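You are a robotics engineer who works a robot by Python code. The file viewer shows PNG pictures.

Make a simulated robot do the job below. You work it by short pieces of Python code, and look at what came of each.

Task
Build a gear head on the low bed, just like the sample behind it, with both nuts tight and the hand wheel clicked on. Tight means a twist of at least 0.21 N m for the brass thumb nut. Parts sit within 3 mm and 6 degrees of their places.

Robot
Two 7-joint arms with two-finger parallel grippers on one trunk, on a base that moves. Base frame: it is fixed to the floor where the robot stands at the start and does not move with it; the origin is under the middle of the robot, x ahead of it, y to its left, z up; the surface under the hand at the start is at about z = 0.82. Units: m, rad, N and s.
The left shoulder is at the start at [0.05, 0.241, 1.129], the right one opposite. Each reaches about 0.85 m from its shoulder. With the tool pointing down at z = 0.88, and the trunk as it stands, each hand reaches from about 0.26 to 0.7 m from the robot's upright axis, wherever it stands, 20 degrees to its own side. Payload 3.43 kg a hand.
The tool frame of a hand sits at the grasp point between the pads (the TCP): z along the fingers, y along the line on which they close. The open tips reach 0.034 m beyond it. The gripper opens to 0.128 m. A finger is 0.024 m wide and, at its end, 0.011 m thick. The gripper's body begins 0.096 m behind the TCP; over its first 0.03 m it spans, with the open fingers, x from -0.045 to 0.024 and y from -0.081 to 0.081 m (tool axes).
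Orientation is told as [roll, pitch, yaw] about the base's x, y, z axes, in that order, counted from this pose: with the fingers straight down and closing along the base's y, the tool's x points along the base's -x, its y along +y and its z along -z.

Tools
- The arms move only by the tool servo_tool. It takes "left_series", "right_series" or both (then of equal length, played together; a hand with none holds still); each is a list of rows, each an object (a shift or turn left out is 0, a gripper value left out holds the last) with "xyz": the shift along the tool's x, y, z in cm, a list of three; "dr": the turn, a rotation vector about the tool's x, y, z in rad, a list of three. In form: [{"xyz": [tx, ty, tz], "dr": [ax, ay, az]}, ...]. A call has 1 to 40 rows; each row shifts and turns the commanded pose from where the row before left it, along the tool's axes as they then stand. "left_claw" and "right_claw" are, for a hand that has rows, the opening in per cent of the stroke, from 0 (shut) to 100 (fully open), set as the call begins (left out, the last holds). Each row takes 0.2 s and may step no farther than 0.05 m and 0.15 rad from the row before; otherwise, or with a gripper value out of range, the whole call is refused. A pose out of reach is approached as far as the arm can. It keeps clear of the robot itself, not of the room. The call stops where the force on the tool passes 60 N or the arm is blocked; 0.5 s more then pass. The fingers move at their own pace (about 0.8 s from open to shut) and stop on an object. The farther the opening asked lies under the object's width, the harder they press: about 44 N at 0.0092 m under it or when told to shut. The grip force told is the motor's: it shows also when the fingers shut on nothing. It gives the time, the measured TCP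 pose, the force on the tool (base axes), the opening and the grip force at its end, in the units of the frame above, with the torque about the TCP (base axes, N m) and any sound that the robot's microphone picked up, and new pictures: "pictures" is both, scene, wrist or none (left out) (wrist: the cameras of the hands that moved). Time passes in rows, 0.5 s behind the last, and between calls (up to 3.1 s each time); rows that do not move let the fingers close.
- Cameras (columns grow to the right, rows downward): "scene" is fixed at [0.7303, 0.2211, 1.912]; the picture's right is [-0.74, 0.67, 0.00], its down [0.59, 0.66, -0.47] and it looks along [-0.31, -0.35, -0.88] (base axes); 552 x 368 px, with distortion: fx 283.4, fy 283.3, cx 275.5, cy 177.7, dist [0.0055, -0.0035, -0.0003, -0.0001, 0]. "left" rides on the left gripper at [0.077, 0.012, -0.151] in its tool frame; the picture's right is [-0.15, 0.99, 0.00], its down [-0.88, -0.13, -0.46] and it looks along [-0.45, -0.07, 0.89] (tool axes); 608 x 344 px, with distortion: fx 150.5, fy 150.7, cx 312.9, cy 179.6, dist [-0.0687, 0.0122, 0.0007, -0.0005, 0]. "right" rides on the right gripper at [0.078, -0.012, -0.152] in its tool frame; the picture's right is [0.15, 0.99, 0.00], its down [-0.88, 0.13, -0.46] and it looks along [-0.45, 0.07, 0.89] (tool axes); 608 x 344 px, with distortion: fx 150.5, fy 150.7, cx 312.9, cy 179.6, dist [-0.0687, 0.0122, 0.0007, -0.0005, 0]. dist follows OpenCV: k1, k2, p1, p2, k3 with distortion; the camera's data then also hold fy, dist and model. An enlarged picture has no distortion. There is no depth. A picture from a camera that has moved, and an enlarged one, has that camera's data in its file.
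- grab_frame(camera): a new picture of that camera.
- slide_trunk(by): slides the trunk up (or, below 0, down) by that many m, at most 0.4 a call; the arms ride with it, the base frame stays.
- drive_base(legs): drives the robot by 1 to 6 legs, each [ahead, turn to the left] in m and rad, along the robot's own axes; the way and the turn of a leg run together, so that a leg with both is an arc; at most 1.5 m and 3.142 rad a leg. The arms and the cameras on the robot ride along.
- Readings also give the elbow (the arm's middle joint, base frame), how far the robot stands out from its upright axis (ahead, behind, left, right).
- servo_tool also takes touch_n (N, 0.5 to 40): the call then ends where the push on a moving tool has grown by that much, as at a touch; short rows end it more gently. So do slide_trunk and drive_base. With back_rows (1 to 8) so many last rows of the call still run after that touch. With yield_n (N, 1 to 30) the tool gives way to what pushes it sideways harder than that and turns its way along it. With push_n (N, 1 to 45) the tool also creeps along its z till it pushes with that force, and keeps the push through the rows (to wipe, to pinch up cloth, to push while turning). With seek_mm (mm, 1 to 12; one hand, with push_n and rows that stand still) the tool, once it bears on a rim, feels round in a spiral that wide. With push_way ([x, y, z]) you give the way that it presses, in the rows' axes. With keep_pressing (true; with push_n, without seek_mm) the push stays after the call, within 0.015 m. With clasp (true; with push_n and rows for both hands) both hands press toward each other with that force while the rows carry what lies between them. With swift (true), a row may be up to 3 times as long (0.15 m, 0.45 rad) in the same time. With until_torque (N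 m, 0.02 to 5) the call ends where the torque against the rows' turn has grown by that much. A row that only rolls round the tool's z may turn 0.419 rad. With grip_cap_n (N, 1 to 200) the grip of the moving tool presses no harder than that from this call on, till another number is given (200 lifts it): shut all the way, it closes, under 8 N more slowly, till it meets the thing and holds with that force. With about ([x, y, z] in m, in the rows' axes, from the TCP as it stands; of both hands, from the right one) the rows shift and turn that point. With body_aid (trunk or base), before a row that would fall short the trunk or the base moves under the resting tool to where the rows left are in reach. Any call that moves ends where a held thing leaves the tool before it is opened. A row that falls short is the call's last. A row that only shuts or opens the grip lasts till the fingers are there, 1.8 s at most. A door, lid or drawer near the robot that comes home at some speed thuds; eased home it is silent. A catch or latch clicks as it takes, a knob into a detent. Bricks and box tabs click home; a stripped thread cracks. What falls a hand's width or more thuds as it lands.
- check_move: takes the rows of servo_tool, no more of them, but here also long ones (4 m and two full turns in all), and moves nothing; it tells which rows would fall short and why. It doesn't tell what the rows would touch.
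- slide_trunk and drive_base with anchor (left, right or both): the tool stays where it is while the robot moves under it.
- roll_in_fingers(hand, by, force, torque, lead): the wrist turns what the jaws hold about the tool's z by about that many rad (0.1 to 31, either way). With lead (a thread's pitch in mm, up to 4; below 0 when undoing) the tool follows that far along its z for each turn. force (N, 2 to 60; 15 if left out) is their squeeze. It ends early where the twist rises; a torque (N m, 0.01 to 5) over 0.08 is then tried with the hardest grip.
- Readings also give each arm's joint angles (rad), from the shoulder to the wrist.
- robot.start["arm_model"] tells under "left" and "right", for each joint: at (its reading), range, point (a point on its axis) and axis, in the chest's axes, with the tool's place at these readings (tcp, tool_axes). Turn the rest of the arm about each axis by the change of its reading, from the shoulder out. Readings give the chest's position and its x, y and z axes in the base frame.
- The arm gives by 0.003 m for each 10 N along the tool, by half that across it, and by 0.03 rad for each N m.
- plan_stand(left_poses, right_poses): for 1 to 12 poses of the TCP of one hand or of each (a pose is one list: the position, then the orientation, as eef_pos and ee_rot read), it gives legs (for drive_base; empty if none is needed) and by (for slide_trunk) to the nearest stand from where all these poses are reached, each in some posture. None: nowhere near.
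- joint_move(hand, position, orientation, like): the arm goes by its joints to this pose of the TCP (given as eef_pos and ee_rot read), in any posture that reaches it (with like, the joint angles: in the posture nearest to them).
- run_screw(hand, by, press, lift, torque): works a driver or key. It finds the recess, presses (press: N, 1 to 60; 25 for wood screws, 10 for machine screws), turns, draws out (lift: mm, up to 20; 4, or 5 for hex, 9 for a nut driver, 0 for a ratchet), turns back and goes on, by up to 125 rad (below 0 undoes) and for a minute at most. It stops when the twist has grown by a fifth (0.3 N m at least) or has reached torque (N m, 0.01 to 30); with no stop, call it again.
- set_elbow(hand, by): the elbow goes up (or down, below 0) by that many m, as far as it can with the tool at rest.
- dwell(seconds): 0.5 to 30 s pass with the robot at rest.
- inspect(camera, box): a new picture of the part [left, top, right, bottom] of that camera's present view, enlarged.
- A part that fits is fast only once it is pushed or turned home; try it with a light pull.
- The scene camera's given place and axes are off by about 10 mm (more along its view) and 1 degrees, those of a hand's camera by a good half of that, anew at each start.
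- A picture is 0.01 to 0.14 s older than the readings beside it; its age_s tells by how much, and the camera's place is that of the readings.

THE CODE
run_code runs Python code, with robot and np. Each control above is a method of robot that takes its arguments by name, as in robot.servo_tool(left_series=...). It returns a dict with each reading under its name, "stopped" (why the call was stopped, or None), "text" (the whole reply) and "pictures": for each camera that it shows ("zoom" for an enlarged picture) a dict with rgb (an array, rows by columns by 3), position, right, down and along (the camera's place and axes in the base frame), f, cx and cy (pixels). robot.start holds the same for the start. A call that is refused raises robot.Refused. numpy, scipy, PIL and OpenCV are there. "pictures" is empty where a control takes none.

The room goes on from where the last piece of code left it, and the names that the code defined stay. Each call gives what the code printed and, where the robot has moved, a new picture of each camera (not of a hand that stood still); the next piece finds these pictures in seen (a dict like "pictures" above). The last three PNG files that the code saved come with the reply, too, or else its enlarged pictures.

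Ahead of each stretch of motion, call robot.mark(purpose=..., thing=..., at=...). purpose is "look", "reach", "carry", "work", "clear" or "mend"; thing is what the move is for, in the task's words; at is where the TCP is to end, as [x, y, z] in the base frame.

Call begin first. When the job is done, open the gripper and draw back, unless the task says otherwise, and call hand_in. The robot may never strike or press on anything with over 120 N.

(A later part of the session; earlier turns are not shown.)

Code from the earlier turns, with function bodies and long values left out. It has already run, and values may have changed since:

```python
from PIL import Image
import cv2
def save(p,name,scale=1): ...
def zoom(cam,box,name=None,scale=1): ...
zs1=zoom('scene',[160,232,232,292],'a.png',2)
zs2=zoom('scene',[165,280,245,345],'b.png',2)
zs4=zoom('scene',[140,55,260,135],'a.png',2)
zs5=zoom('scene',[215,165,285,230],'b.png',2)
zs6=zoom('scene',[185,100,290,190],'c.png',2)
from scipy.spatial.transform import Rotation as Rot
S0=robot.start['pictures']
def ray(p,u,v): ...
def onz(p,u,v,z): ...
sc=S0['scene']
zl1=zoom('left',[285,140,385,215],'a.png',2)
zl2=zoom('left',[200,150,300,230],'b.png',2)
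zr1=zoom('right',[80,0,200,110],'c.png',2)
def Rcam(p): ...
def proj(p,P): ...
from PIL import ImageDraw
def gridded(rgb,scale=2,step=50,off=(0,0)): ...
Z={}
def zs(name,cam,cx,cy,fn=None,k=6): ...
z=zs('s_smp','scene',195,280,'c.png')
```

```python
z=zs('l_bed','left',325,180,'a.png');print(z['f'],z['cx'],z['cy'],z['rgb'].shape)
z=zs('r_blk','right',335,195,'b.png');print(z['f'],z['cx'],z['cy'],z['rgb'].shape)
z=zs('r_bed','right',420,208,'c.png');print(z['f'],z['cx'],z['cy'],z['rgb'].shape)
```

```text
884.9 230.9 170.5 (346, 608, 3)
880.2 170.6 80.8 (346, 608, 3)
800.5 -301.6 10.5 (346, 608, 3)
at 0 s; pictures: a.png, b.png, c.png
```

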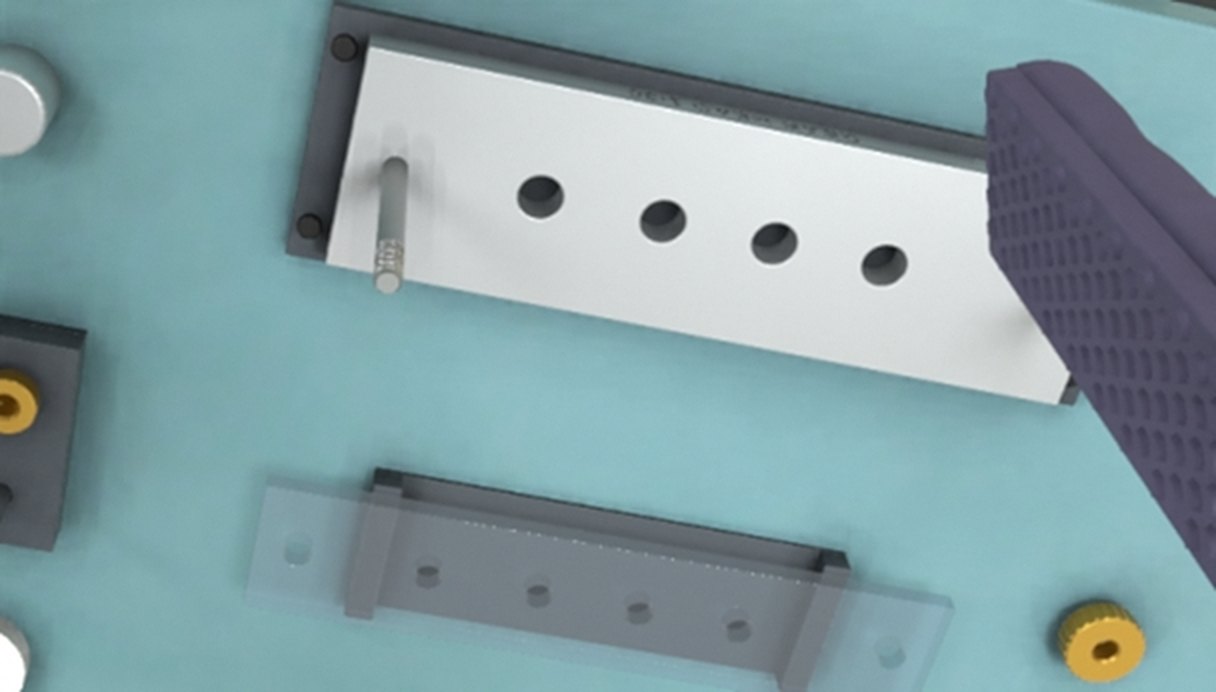

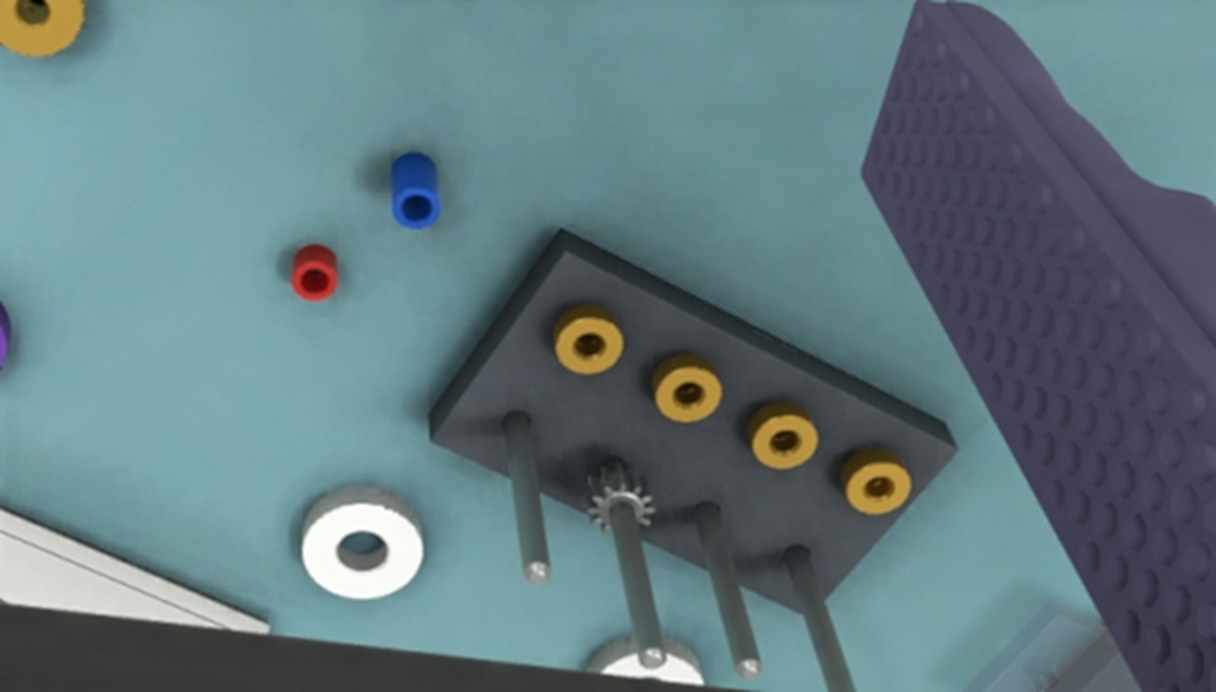

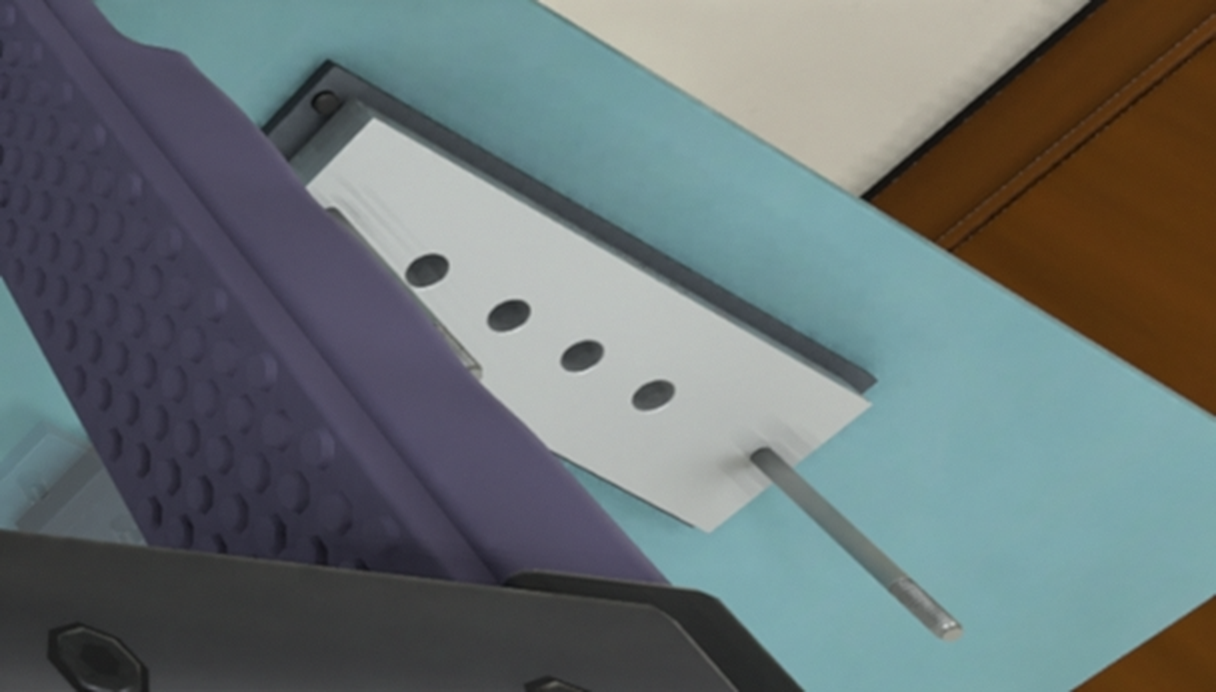

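```python
from scipy.optimize import least_squares
for n,z,c in [('zs1',zs1,'scene'),('zs2',zs2,'scene'),('zs4',zs4,'scene'),('zs5',zs5,'scene'),('zs6',zs6,'scene'),('zl1',zl1,'left'),('zl2',zl2,'left'),('zr1',zr1,'right')]:
    z['cam']=c;Z[n]=z
OBS=[]
def ob(pic,d,s=2,w=1.0):
    for n,(U,V) in d.items():
        OBS.append((pic,n,(U+.5)/s-.5,(V+.5)/s-.5,w))
ob('zs5',dict(red1=(370,146),blue1=(483,117),b1=(506,284),b2=(539,369),b3=(573,457),b4=(607,546),s1=(379,248),s2=(406,321),s3=(446,430),s4=(481,524),W1=(201,373),W2=(281,671),C1=(860,420),k1=(542,231),k2=(335,304),k3=(682,587),k4=(466,667),studR=(1017,644)))
ob('r_blk',dict(red1=(315,281),blue1=(415,208),b1=(589,345),b2=(688,394),b3=(784,440),b4=(877,487),s1=(537,572),s2=(652,657),s3=(748,668),W1=(362,549),k1=(566,250),k2=(431,440),k3=(958,447)))
ob('zl2',dict(red1=(421,265),blue1=(429,197),b1=(585,258),b4=(828,302),s4=(787,452),W2=(802,485),C1=(826,92),studR=(1097,213),nutB=(144,140),P1=(237,369),G1=(28,268),k1=(550,203),k3=(883,263),k4=(862,404)))
ob('s_bed1',dict(h4=(602,355),h3=(652,469),h2=(699,577),h1=(747,689),studR=(558,148),p1=(630,148),p2=(428,225),c5=(121,378),c4=(170,512),c3=(214,631)))
ob('l_bed',dict(h4=(540,196),h3=(663,220),h2=(774,243),h1=(884,265),studR=(387,283),p1=(369,49),p2=(326,263),p4=(1059,403),nutA=(1105,650),c5=(297,552),c4=(427,577),c3=(538,595),c2=(638,612),c1=(738,629),c0=(890,654)))
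ob('r_bed',dict(h4=(427,270),h3=(508,315),h2=(582,356),h1=(653,395),studL=(952,633),p1=(373,119),p3=(872,403),p4=(709,532)))
ob('s_bed2',dict(h1=(748,30),studL=(862,175),p3=(957,214),p4=(738,309),nutA=(517,639),c2=(255,86),c1=(298,201),c0=(367,391)))
ob('zs4',dict(blue2=(847,102),tubeB=(849,119),green=(720,247),red2=(445,210),C5=(636,139),C6=(745,113),f1=(908,273),f2=(687,336)))
ob('zr1',dict(blue2=(386,53),tubeB=(433,127),green=(638,478),red2=(439,657),C6=(362,213),C5=(374,390),f1=(809,363),f2=(787,673)))
ob('zs6',dict(nutB=(529,442),P1=(332,551),G1=(352,400),red1=(523,642),blue1=(605,621)))
CAL={c:np.zeros(6) for c in('scene','left','right')}
def corr(p,cal=None):
    cal=CAL if cal is None else cal
    c=cal[p['cam']];R=Rcam(p)
    U,_,Vt=np.linalg.svd(R);R=U@Vt
    R2=Rot.from_rotvec(c[3:]).as_matrix().T@R
    q=dict(p);q['position']=np.array(p['position'])+R.T@c[:3];q['right'],q['down'],q['along']=R2
    return q
def tri(obs):
    A=np.zeros((3,3));b=np.zeros(3)
    for p,u,v in obs:
        o,d=ray(p,u,v);M=np.eye(3)-np.outer(d,d);A+=M;b+=M@o
    return np.linalg.solve(A,b)
PT={}
def ba(extra=None,verbose=True):
    names=sorted({o[1] for o in OBS if len({(Z[q[0]]['cam'],tuple(Z[q[0]]['position'])) for q in OBS if q[1]==o[1]})>1})
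    for n in names:
        if n not in PT: PT[n]=tri([(corr(Z[o[0]]),o[2],o[3]) for o in OBS if o[1]==n])
    ob_=[o for o in OBS if o[1] in names]
    x0=np.r_[np.concatenate([CAL[c] for c in CAL]),np.concatenate([PT[n] for n in names])]
    sig={'scene':[.01,.01,.015,.017,.017,.017],'left':[.005]*3+[.009]*3,'right':[.005]*3+[.009]*3}
    def un(x): return {c:x[6*i:6*i+6] for i,c in enumerate(CAL)},{n:x[18+3*i:21+3*i] for i,n in enumerate(names)}
    def res(x):
        cal,pt=un(x);cz={k:corr(Z[k],cal) for k in {o[0] for o in ob_}}
        r=[(proj(cz[o[0]],pt[o[1]])-o[2:4])*o[4]/0.7 for o in ob_]
        r+=[cal[c]/sig[c] for c in cal]
        if extra: r.append(extra(pt))
        return np.concatenate(r)
    s=least_squares(res,x0,x_scale=1e-3,loss='soft_l1',f_scale=2)
    cal,pt=un(s.x);CAL.update(cal);PT.update(pt)
    r=s.fun[:2*len(ob_)].reshape(-1,2)
    if verbose:
        print('rms',np.sqrt((r**2).mean())*.7,CAL)
        for o,e in zip(ob_,r):
            if np.abs(e).max()>2.5: print('  big',o[:2],e*.7)
def lvl(pt):
    r=[]
    for grp in (['h1','h2','h3','h4','p1','p2','p3','p4'],['b1','b2','b3','b4'],['k1','k2','k3','k4'],['W1','W2','P1','G1'],['nutA','nutB'],['studL','studR'],['C1','C5','C6'],['c0','c1','c2','c3','c4','c5'],['f1','f2']):
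        z=np.array([pt[g][2] for g in grp]);r+=list((z-z.mean())/.0002)
    return np.array(r)
ba(lvl)
for n in sorted(PT): print(n,PT[n])
```

```text
rms 0.2502938725290919 {'scene': array([-0.0091,  0.0079,  0.0066, -0.0147,  0.0068,  0.0067]), 'left': array([-0.0007, -0.0017, -0.0061,  0.0052,  0.0104,  0.0052]), 'right': array([ 0.0003,  0.0004,  0.003 , -0.0048, -0.0027, -0.0047])}
C1 [ 0.4413 -0.0958  0.8353]
C5 [ 0.2011 -0.8819  0.8353]
C6 [ 0.1426 -0.8568  0.8353]
G1 [ 0.4738 -0.4843  0.8212]
P1 [ 0.539  -0.4154  0.8212]
W1 [ 0.6006 -0.2736  0.8212]
W2 [ 0.6478 -0.1664  0.8212]
b1 [ 0.5003 -0.2206  0.8372]
b2 [ 0.513  -0.1869  0.8372]
b3 [ 0.5255 -0.1534  0.8372]
b4 [ 0.5383 -0.12    0.8373]
blue1 [ 0.4628 -0.2795  0.835 ]
blue2 [ 0.0948 -0.8233  0.8363]
c0 [0.6865 0.1598 0.8307]
c1 [0.6667 0.1073 0.8307]
c2 [0.6543 0.0737 0.8307]
c3 [0.6414 0.04   0.8307]
c4 [0.6279 0.0034 0.8308]
c5 [ 0.6115 -0.0389  0.8307]
f1 [ 0.1685 -0.6718  0.8667]
f2 [ 0.2831 -0.7147  0.8667]
green [ 0.2168 -0.7823  0.8366]
h1 [0.533  0.1629 0.8332]
h2 [0.5202 0.1293 0.8332]
h3 [0.5075 0.0957 0.8332]
h4 [0.4938 0.0593 0.8332]
k1 [ 0.4748 -0.2319  0.8273]
k2 [ 0.549  -0.2597  0.8273]
k3 [ 0.5268 -0.0941  0.8273]
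k4 [ 0.6007 -0.1223  0.8273]
nutA [0.699  0.2364 0.8265]
nutB [ 0.4211 -0.3953  0.8265]
p1 [0.4398 0.0157 0.8332]
p2 [ 0.506  -0.0094  0.8332]
p3 [0.5247 0.2422 0.8332]
p4 [0.5914 0.2172 0.8332]
red1 [ 0.4986 -0.3039  0.8237]
red2 [ 0.3078 -0.9221  0.8227]
s1 [ 0.5376 -0.2347  0.8986]
s2 [ 0.5506 -0.2012  0.9128]
s3 [ 0.563  -0.1676  0.8985]
s4 [ 0.5755 -0.1339  0.8991]
studL [0.5531 0.2157 0.9147]
studR [0.4783 0.0168 0.9147]
tubeB [ 0.1205 -0.7827  0.867 ]
at 0 s; pictures: none, as the robot has not moved
```

```python
z=zoom('scene',[270,0,552,270],'a.png',2)
z=zoom('left',[120,0,440,180],'b.png',2)
save(S0['right'],'c.png',2)
```

```text
at 0 s; pictures: a.png, b.png, c.png
```

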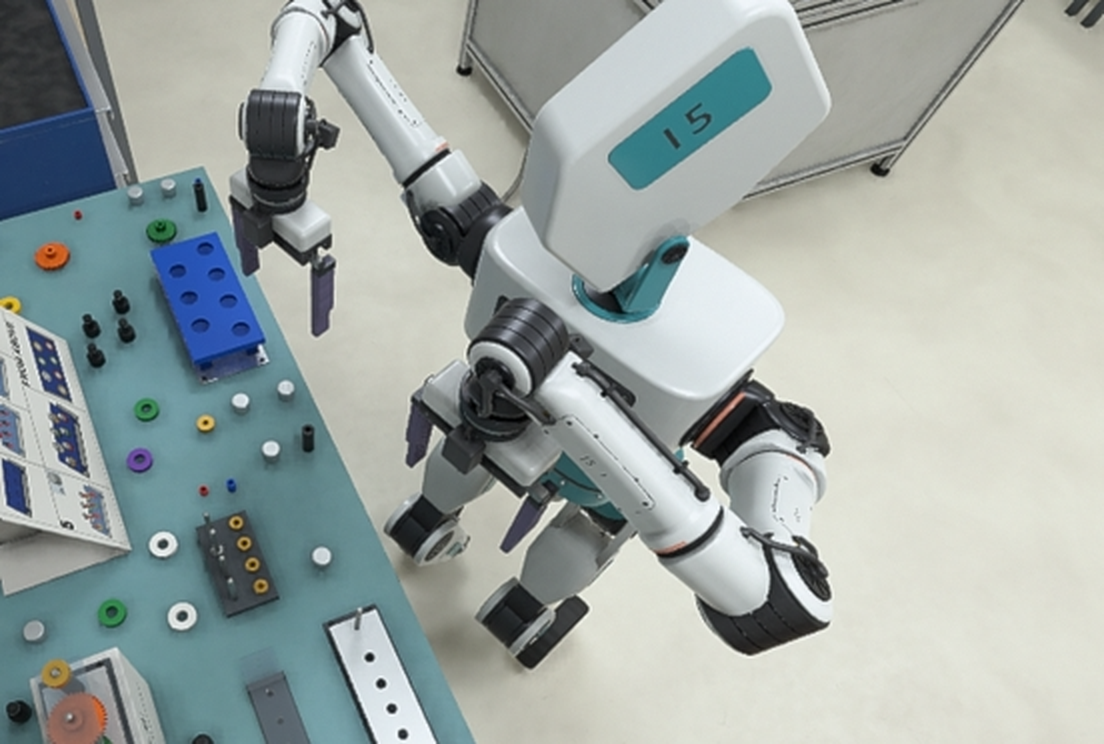

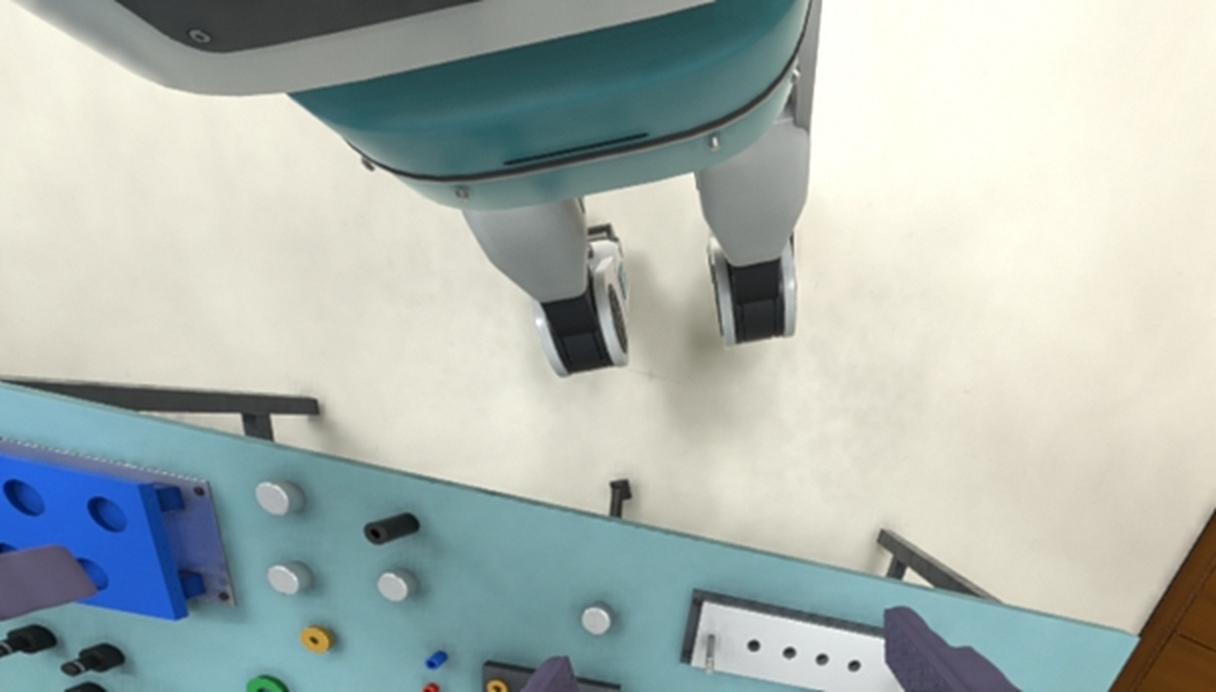

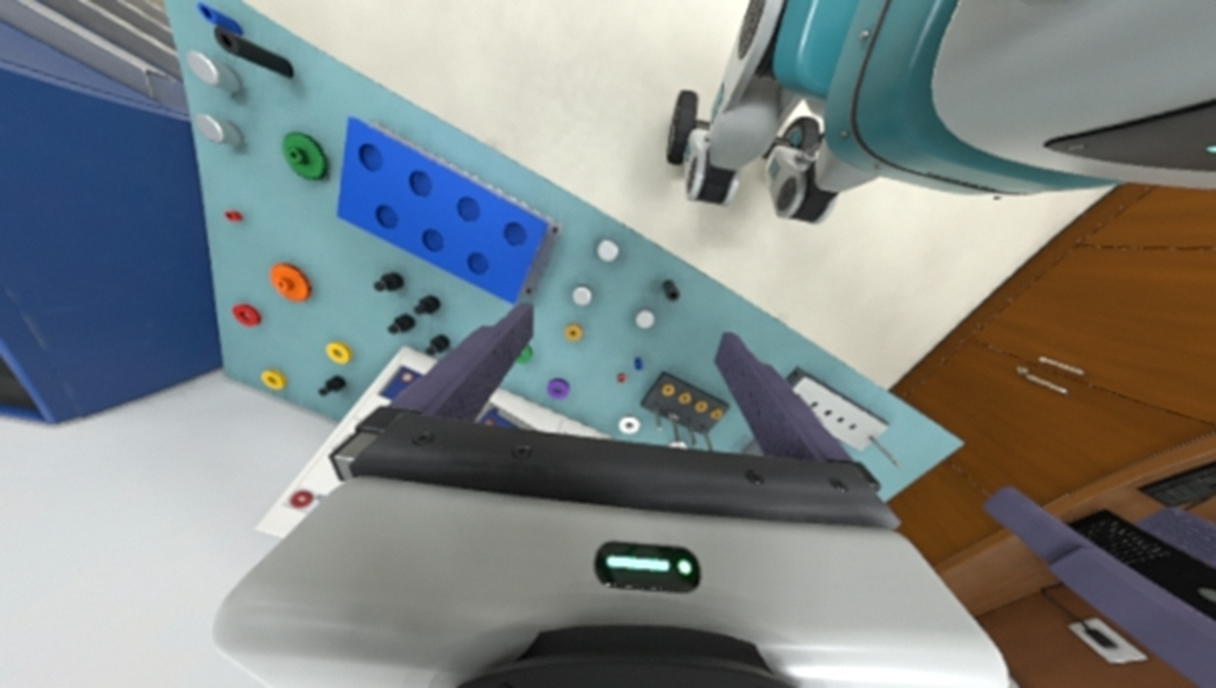

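```python
zfl=zoom('left',[120,0,440,180]);zfl['cam']='left';Z['zfl']=zfl
zfs=zoom('scene',[270,0,552,270]);zfs['cam']='scene';Z['zfs']=zfs
for k in S0: S0[k]['cam']=k;Z['S0'+k]=S0[k]
tv=PT['studL']-PT['studR'];tv[2]=0;tv/=np.linalg.norm(tv);nv=np.array([tv[1],-tv[0],0]);print(tv,nv,np.degrees(np.arctan2(nv[1],nv[0])))
def T(P): P=np.array(P);return np.array([P@nv,P@tv,P[2]])
def W(n,t,z): return nv*n+tv*t+np.array([0,0,z])
def pz(pic,U,V,z,s=2): return onz(corr(Z[pic]),(U+.5)/s-.5,(V+.5)/s-.5,z)
ZT=0.811
for n,a in dict(footR=('zfl',318,405,0.02),footM=('zfl',620,488,0.0),footL=('zfl',884,536,0.02),cornerL=('zfl',1139,635,ZT),cab1=('zfl',1216,510,0),cab2=('zfl',1145,620,0),cart1=('zfs',463,70,0),cart2=('zfs',880,170,0),cornerR=('zs4',864,54,ZT),back=('S0scene',118,91,ZT,1),back2=('S0scene',170,365,ZT,1),binc=('S0scene',195,40,1.0,1)).items(): print(n,T(pz(*a)))
kn=tri([(corr(zfl),585/2,350/2),(corr(S0['right']),710/2,190/2),(corr(zfs),410/2,522/2)]);print('kneeR',kn)
print('chest',tri([(corr(zfl),461/2,192/2),(corr(S0['right']),845/2,133/2)]))
PT['orange']=pz('zs4',352,333,ZT+.024);PT['yellow']=pz('s_smp',219,355,ZT+.024);PT['tubeA']=pz('zs6',836,463,ZT+.056);PT['wheel']=pz('zs2',345,410,ZT+.03)
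for n in sorted(PT): print(n,T(PT[n]))
print('ped',[T(pz('zs2',920,545,ZT)),T(pz('zs1',778,203,ZT))])
for z in(.88,.89,.9,.91,.92): print(z,[T(pz('zs2',828,559,z)),T(pz('zs1',634,37,z)),T(pz('zs2',422,737,z)),T(pz('zs1',242,181,z))])
for z in(.98,.99,1.0,1.01,1.02): 
    a=pz('zs1',357,151,z);b=pz('zs2',488,486,z);print(z,T(a),T(b),np.linalg.norm(a-b))
```

```text
[0.3516 0.9361 0.    ] [ 0.9361 -0.3516  0.    ] -20.58590361908125
footR [ 0.3964 -0.735   0.02  ]
footM [ 0.4311 -0.0638  0.    ]
footL [0.4024 0.5947 0.02  ]
cornerL [0.351  0.6417 0.811 ]
cab1 [0.1713 1.3907 0.    ]
cab2 [0.468  1.3796 0.    ]
cart1 [-0.9112 -1.8726 -0.    ]
cart2 [-2.0123 -0.8643 -0.    ]
cornerR [ 0.3509 -0.8007  0.811 ]
back [ 0.9679 -0.8062  0.811 ]
back2 [0.975  0.4542 0.811 ]
binc [ 0.5252 -0.7793  1.    ]
kneeR [ 0.1549 -0.1353  0.4475]
chest [ 0.1096 -0.097   0.8649]
C1 [0.4468 0.0655 0.8353]
C5 [ 0.4984 -0.7549  0.8353]
C6 [ 0.4348 -0.752   0.8353]
G1 [ 0.6139 -0.2868  0.8212]
P1 [ 0.6506 -0.1993  0.8212]
W1 [ 0.6585 -0.045   0.8212]
W2 [0.665  0.072  0.8212]
b1 [ 0.5459 -0.0306  0.8372]
b2 [0.5459 0.0054 0.8372]
b3 [0.5458 0.0412 0.8372]
b4 [0.5462 0.0769 0.8373]
blue1 [ 0.5315 -0.099   0.835 ]
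blue2 [ 0.3782 -0.7374  0.8363]
c0 [0.5865 0.391  0.8307]
c1 [0.5865 0.3348 0.8307]
c2 [0.5866 0.2991 0.8307]
c3 [0.5864 0.263  0.8307]
c4 [0.5866 0.2239 0.8308]
c5 [0.5862 0.1786 0.8307]
f1 [ 0.394  -0.5696  0.8667]
f2 [ 0.5163 -0.5696  0.8667]
green [ 0.4781 -0.6561  0.8366]
h1 [0.4417 0.3399 0.8332]
h2 [0.4415 0.3039 0.8332]
h3 [0.4414 0.268  0.8332]
h4 [0.4414 0.2291 0.8332]
k1 [ 0.5261 -0.0502  0.8273]
k2 [ 0.6053 -0.0501  0.8273]
k3 [0.5263 0.0972 0.8273]
k4 [0.6053 0.0967 0.8273]
nutA [0.5713 0.467  0.8265]
nutB [ 0.5332 -0.222   0.8265]
orange [ 0.6814 -0.6704  0.835 ]
p1 [0.4062 0.1693 0.8332]
p2 [0.4769 0.1691 0.8332]
p3 [0.406  0.4112 0.8332]
p4 [0.4773 0.4112 0.8332]
red1 [ 0.5736 -0.1092  0.8237]
red2 [ 0.6124 -0.755   0.8227]
s1 [ 0.5858 -0.0307  0.8986]
s2 [0.5861 0.0053 0.9128]
s3 [0.586  0.041  0.8985]
s4 [0.5858 0.0769 0.8991]
studL [0.4419 0.3964 0.9147]
studR [0.4419 0.1839 0.9147]
tubeA [ 0.3934 -0.1256  0.867 ]
tubeB [ 0.388  -0.6904  0.867 ]
wheel [0.8828 0.3379 0.841 ]
yellow [0.9207 0.1939 0.835 ]
ped [array([0.7406, 0.433 , 0.811 ]), array([0.7378, 0.1454, 0.811 ])]
0.88 [array([0.7575, 0.4287, 0.88  ]), array([0.7558, 0.1027, 0.88  ]), array([0.8728, 0.4286, 0.88  ]), array([0.8724, 0.1019, 0.88  ])]
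0.89 [array([0.7561, 0.4291, 0.89  ]), array([0.7545, 0.1062, 0.89  ]), array([0.8702, 0.4289, 0.89  ]), array([0.8699, 0.1054, 0.89  ])]
0.9 [array([0.7548, 0.4294, 0.9   ]), array([0.7531, 0.1098, 0.9   ]), array([0.8677, 0.4293, 0.9   ]), array([0.8674, 0.1089, 0.9   ])]
0.91 [array([0.7534, 0.4298, 0.91  ]), array([0.7517, 0.1133, 0.91  ]), array([0.8652, 0.4296, 0.91  ]), array([0.8649, 0.1125, 0.91  ])]
0.92 [array([0.752 , 0.4301, 0.92  ]), array([0.7504, 0.1168, 0.92  ]), array([0.8627, 0.43  , 0.92  ]), array([0.8624, 0.116 , 0.92  ])]
0.98 [0.8176 0.1407 0.98  ] [0.8185 0.3847 0.98  ] 0.24405699287962154
0.99 [0.8154 0.1442 0.99  ] [0.8163 0.3856 0.99  ] 0.2414114903268297
1.0 [0.8132 0.1477 1.    ] [0.8141 0.3865 1.    ] 0.23876598777403799
1.01 [0.8111 0.1512 1.01  ] [0.8119 0.3873 1.01  ] 0.23612048522124612
1.02 [0.8089 0.1547 1.02  ] [0.8097 0.3882 1.02  ] 0.23347498266845443
at 0 s; pictures: 022_zoom.png, 023_zoom.png
```

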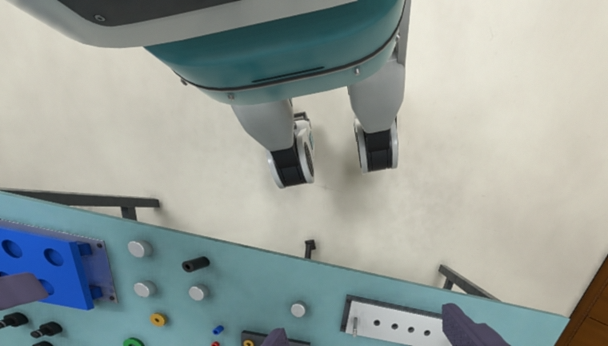

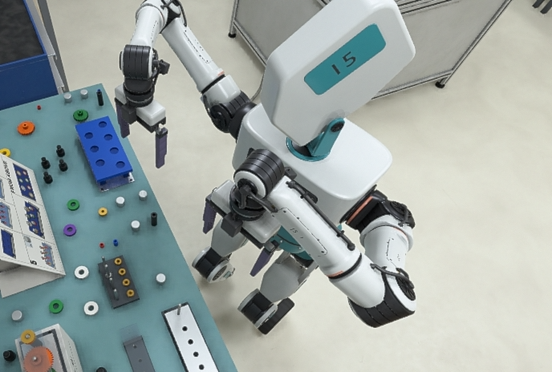

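```python
z=zoom('scene',[60,190,300,368],'a.png',2);z['cam']='scene';Z['s_wall']=z
z=zoom('left',[380,150,608,344],'b.png',2);z['cam']='left';Z['l_wall']=z
z=zoom('right',[400,190,608,344],'c.png',2);z['cam']='right';Z['r_wall']=z
```

```text
at 0 s; pictures: a.png, b.png, c.png
```

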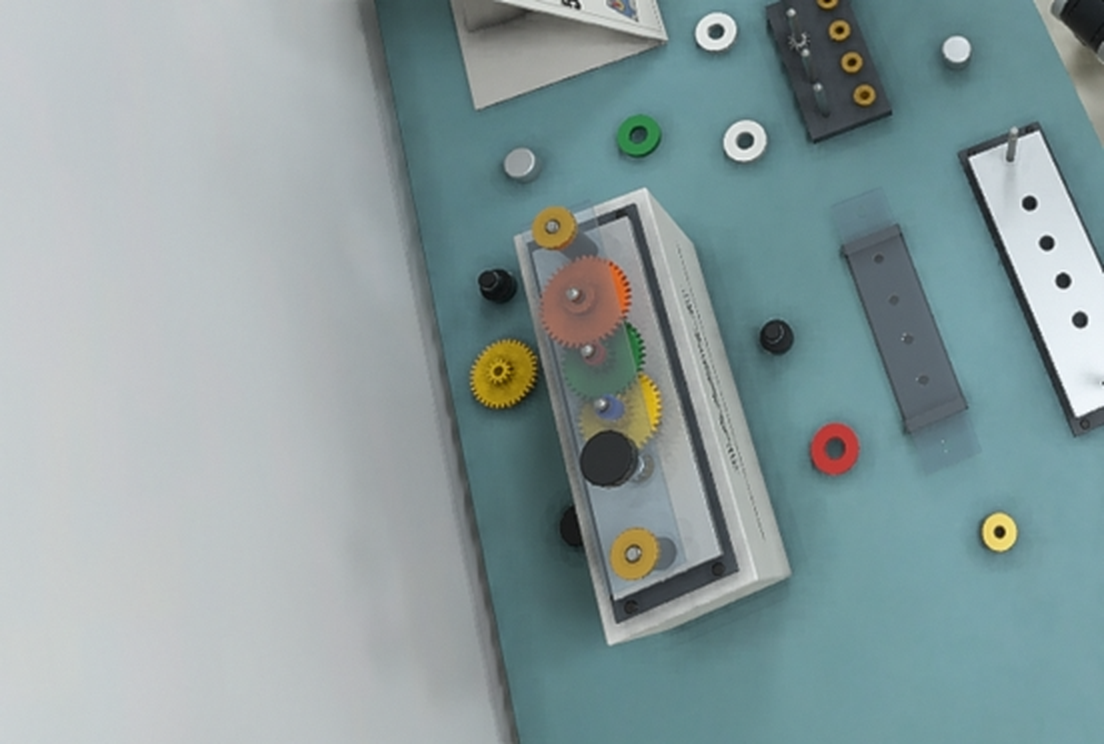

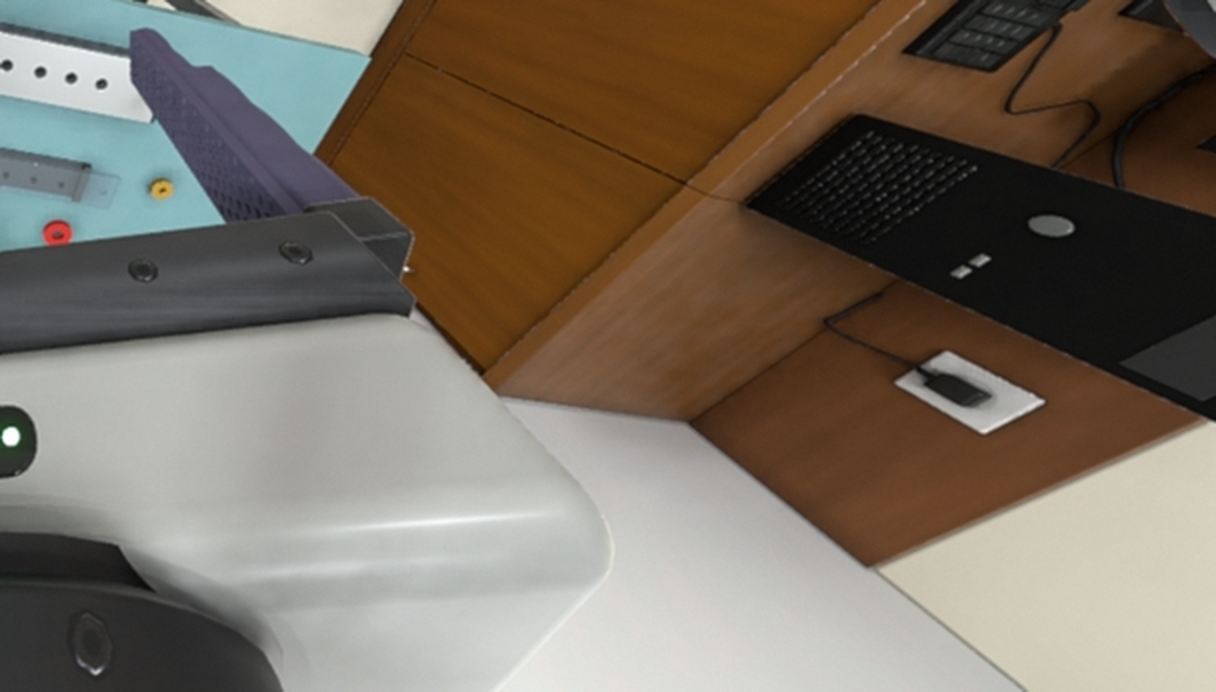

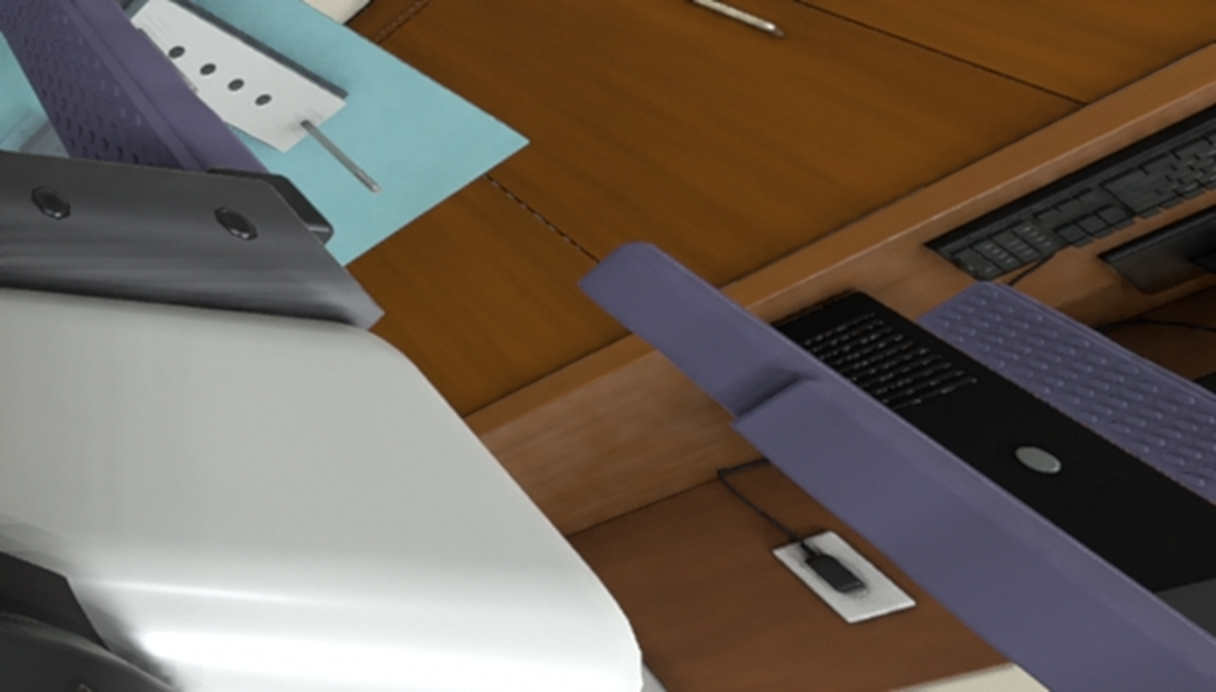

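```python
def rr(pic,U,V,s=2): return (corr(Z[pic]),(U+.5)/s-.5,(V+.5)/s-.5)
print('pc corner',T(tri([rr('l_wall',859,114),rr('r_wall',859,292)])))
print('kb',T(tri([rr('l_wall',905,50),rr('r_wall',925,244)])))
print('socket',T(tri([rr('l_wall',983,433),rr('r_wall',848,622)])))
print('cable',T(tri([rr('l_wall',825,320),rr('r_wall',719,473)])))
for U,V in[(497,394),(692,420)]:
    for z in (.72,.75,.78,.8,.85,.9): print((U,V),T(pz('l_wall',U,V,z)))
print('back edge',T(pz('s_wall',520,740,ZT)),T(pz('s_wall',376,5,ZT)))
print('card',T(pz('s_wall',667,41,ZT)),T(pz('s_wall',476,109,ZT)),[T(pz('S0scene',145,187,z,1)) for z in(.95,1.0,1.05)],[T(pz('S0scene',127,94,z,1)) for z in(.95,1.0,1.05)])
for n,a in dict(cap=(519,162,ZT+.024),pin=(492,279,ZT+.04),G=(639,133,ZT+.01),pin2=(774,333,ZT+.04),R=(834,447,ZT+.01)).items(): print(n,T(pz('s_wall',*a)))
for n,a in dict(a=(645,189),b=(515,235),c=(608,644),d=(752,584)).items(): print('pedtop',n,T(pz('s_wall',*a,.996)))
```

```text
pc corner [0.3003 1.4292 0.7441]
kb [0.2106 1.4052 0.7382]
socket [0.6938 1.8263 0.9121]
cable [0.6514 1.791  0.7466]
(497, 394) [0.9838 1.3993 0.72  ]
(497, 394) [0.948  1.3389 0.75  ]
(497, 394) [0.9122 1.2785 0.78  ]
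(497, 394) [0.8883 1.2383 0.8   ]
(497, 394) [0.8286 1.1376 0.85  ]
(497, 394) [0.7689 1.037  0.9   ]
(692, 420) [0.9793 1.8796 0.72  ]
(692, 420) [0.9437 1.7959 0.75  ]
(692, 420) [0.9081 1.7121 0.78  ]
(692, 420) [0.8844 1.6563 0.8   ]
(692, 420) [0.825  1.5167 0.85  ]
(692, 420) [0.7657 1.3772 0.9   ]
back edge [0.9693 0.4621 0.811 ] [ 0.9682 -0.2048  0.811 ]
card [ 0.707  -0.0586  0.811 ] [ 0.8971 -0.0583  0.811 ] [array([ 0.8962, -0.1269,  0.95  ]), array([ 0.8815, -0.0959,  1.    ]), array([ 0.8668, -0.0649,  1.05  ])] [array([ 0.8887, -0.612 ,  0.95  ]), array([ 0.8744, -0.5555,  1.    ]), array([ 0.8601, -0.499 ,  1.05  ])]
cap [0.8645 0.0191 0.835 ]
pin [0.9055 0.1206 0.851 ]
G [0.7562 0.0274 0.821 ]
pin2 [0.6917 0.2547 0.851 ]
R [0.6755 0.3557 0.821 ]
pedtop a [0.741  0.1438 0.996 ]
pedtop b [0.8424 0.1417 0.996 ]
pedtop c [0.8439 0.4315 0.996 ]
pedtop d [0.7452 0.4334 0.996 ]
at 0 s; pictures: none, as the robot has not moved
```

```python
z=zs('s_rh','scene',265,75,'a.png',k=3.6)
z=zs('s_lh','scene',345,160,'b.png',k=3.6)
def rect(p,O,ex,ey,w,h,res):
    # picture of the plane O+ex*a+ey*b
    a,b=np.meshgrid(np.arange(int(w/res))*res,np.arange(int(h/res))*res)
    P=O+a[...,None]*ex+b[...,None]*ey
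    uv=proj(corr(p),P.reshape(-1,3)).reshape(a.shape+(2,)).astype(np.float32)
    return cv2.remap(p['rgb'],uv[...,0],uv[...,1],cv2.INTER_CUBIC)
za=zs('s_p1','scene',205,262);zb=zs('s_p2','scene',215,305)
ims=[rect(z,W(.74,.45,1.0),-tv,np.array([0,0,-1.]),.32,.2,.0004) for z in(za,zb)]
save(np.maximum(*ims),'c.png')
```

```text
at 0 s; pictures: a.png, b.png, c.png
```

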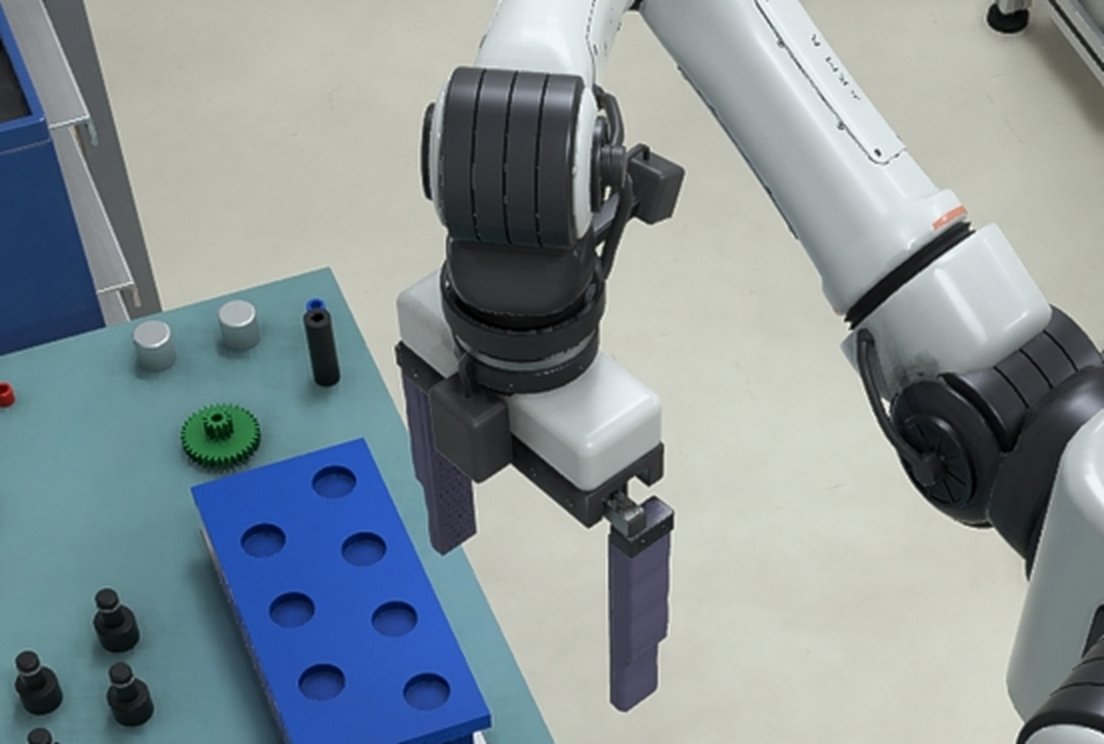

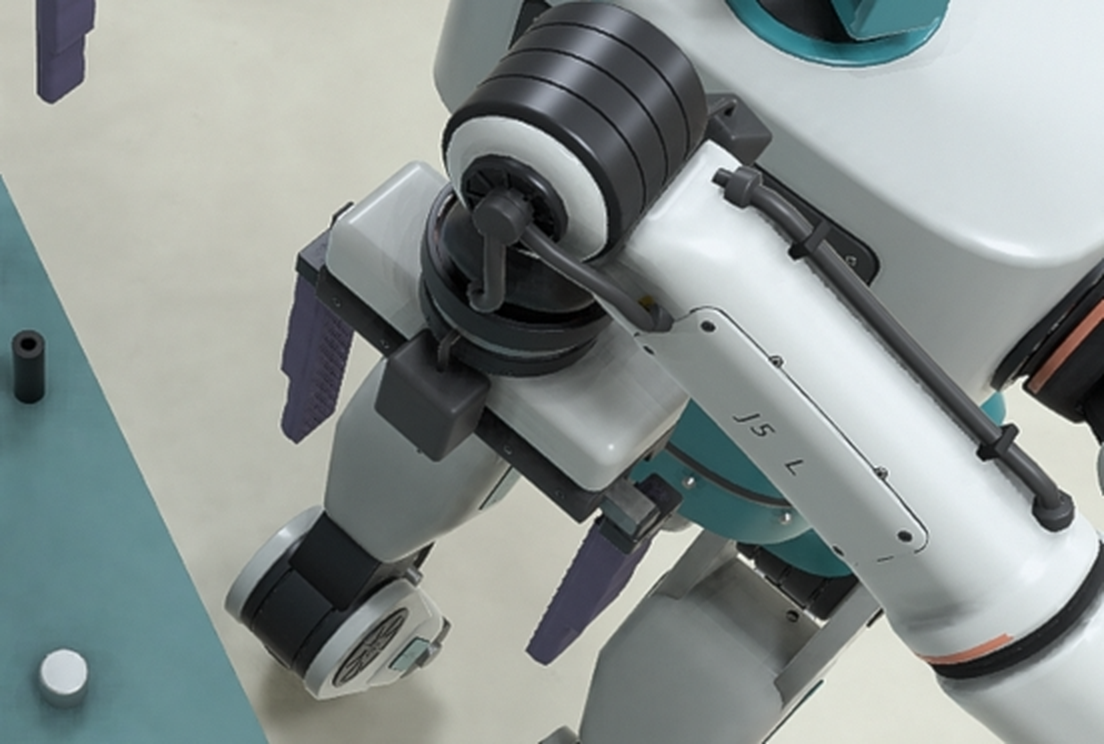

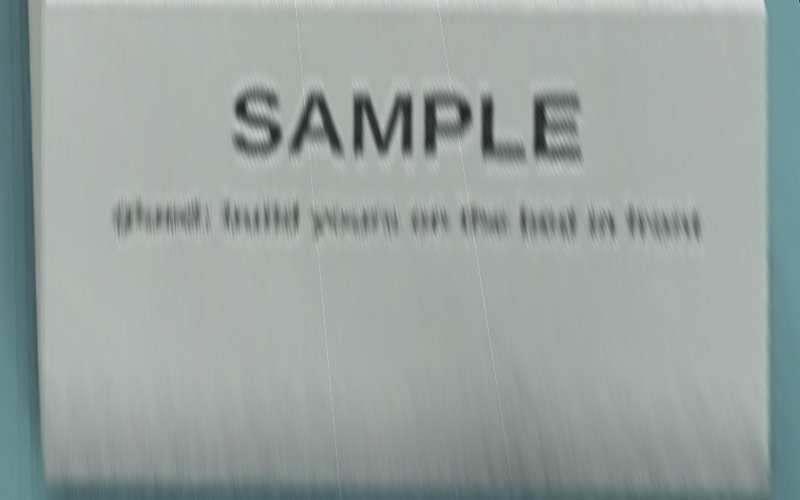

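```python
R0=np.diag([-1.,1,-1])
def rot2R(rpy): return Rot.from_euler('xyz',rpy).as_matrix()@R0
def R2rot(R): return Rot.from_matrix(R@R0).as_euler('xyz')
def boxedges(lo,hi):
    c=np.array([[x,y,z] for x in(lo[0],hi[0]) for y in(lo[1],hi[1]) for z in(lo[2],hi[2])])
    return [(c[i],c[j]) for i in range(8) for j in range(i) if bin(i^j).count('1')==1]
def circ(c,ax,r,n=24):
    ax=np.array(ax,float);a=np.cross(ax,[.3,.5,.8]);a/=np.linalg.norm(a);b=np.cross(ax,a)
    P=[np.array(c)+r*(a*np.cos(q)+b*np.sin(q)) for q in np.linspace(0,2*np.pi,n+1)]
    return list(zip(P[:-1],P[1:]))
def overlay(p,edges,fn,s=2,col=(255,0,0),im=None):
    if im is None: im=Image.fromarray(p['rgb']).resize((p['rgb'].shape[1]*s,p['rgb'].shape[0]*s),Image.BICUBIC)
    d=ImageDraw.Draw(im);q=corr(p)
    for a,b in edges:
        uv=(proj(q,[a,b])+.5)*s-.5;d.line([tuple(uv[0]),tuple(uv[1])],fill=col)
    if fn: im.save(fn)
    return im
st=robot.start
for h,pic,fn in(('right','s_rh','a.png'),('left','s_lh','b.png')):
    P=np.array(st[h+'_eef_pos']);R=rot2R(st[h+'_ee_rot']);sy=.012 if h=='left' else -.012
    E=boxedges([-.024,-.066,-.145],[.024,.066,-.096])+boxedges([-.045,-.018,-.15],[-.024,.018,-.11])+boxedges([-.012,.064,-.096],[.012,.081,.034])+boxedges([-.012,-.081,-.096],[.012,-.064,.034])+boxedges([.065,sy-.012,-.175],[.095,sy+.012,-.148])+circ([0,0,-.17],[0,0,1],.036)
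    E=[(P+R@a,P+R@b) for a,b in E]
    m=st['arm_model'][h];wp=np.array(m['point'][5])+st['chest position'];ax=np.array(m['axis'][5])
    E+=circ(wp+ax*.035,ax,.036)+circ(wp-ax*.035,ax,.036)
    overlay(Z[pic],E,fn)
```

```text
at 0 s; pictures: a.png, b.png
```

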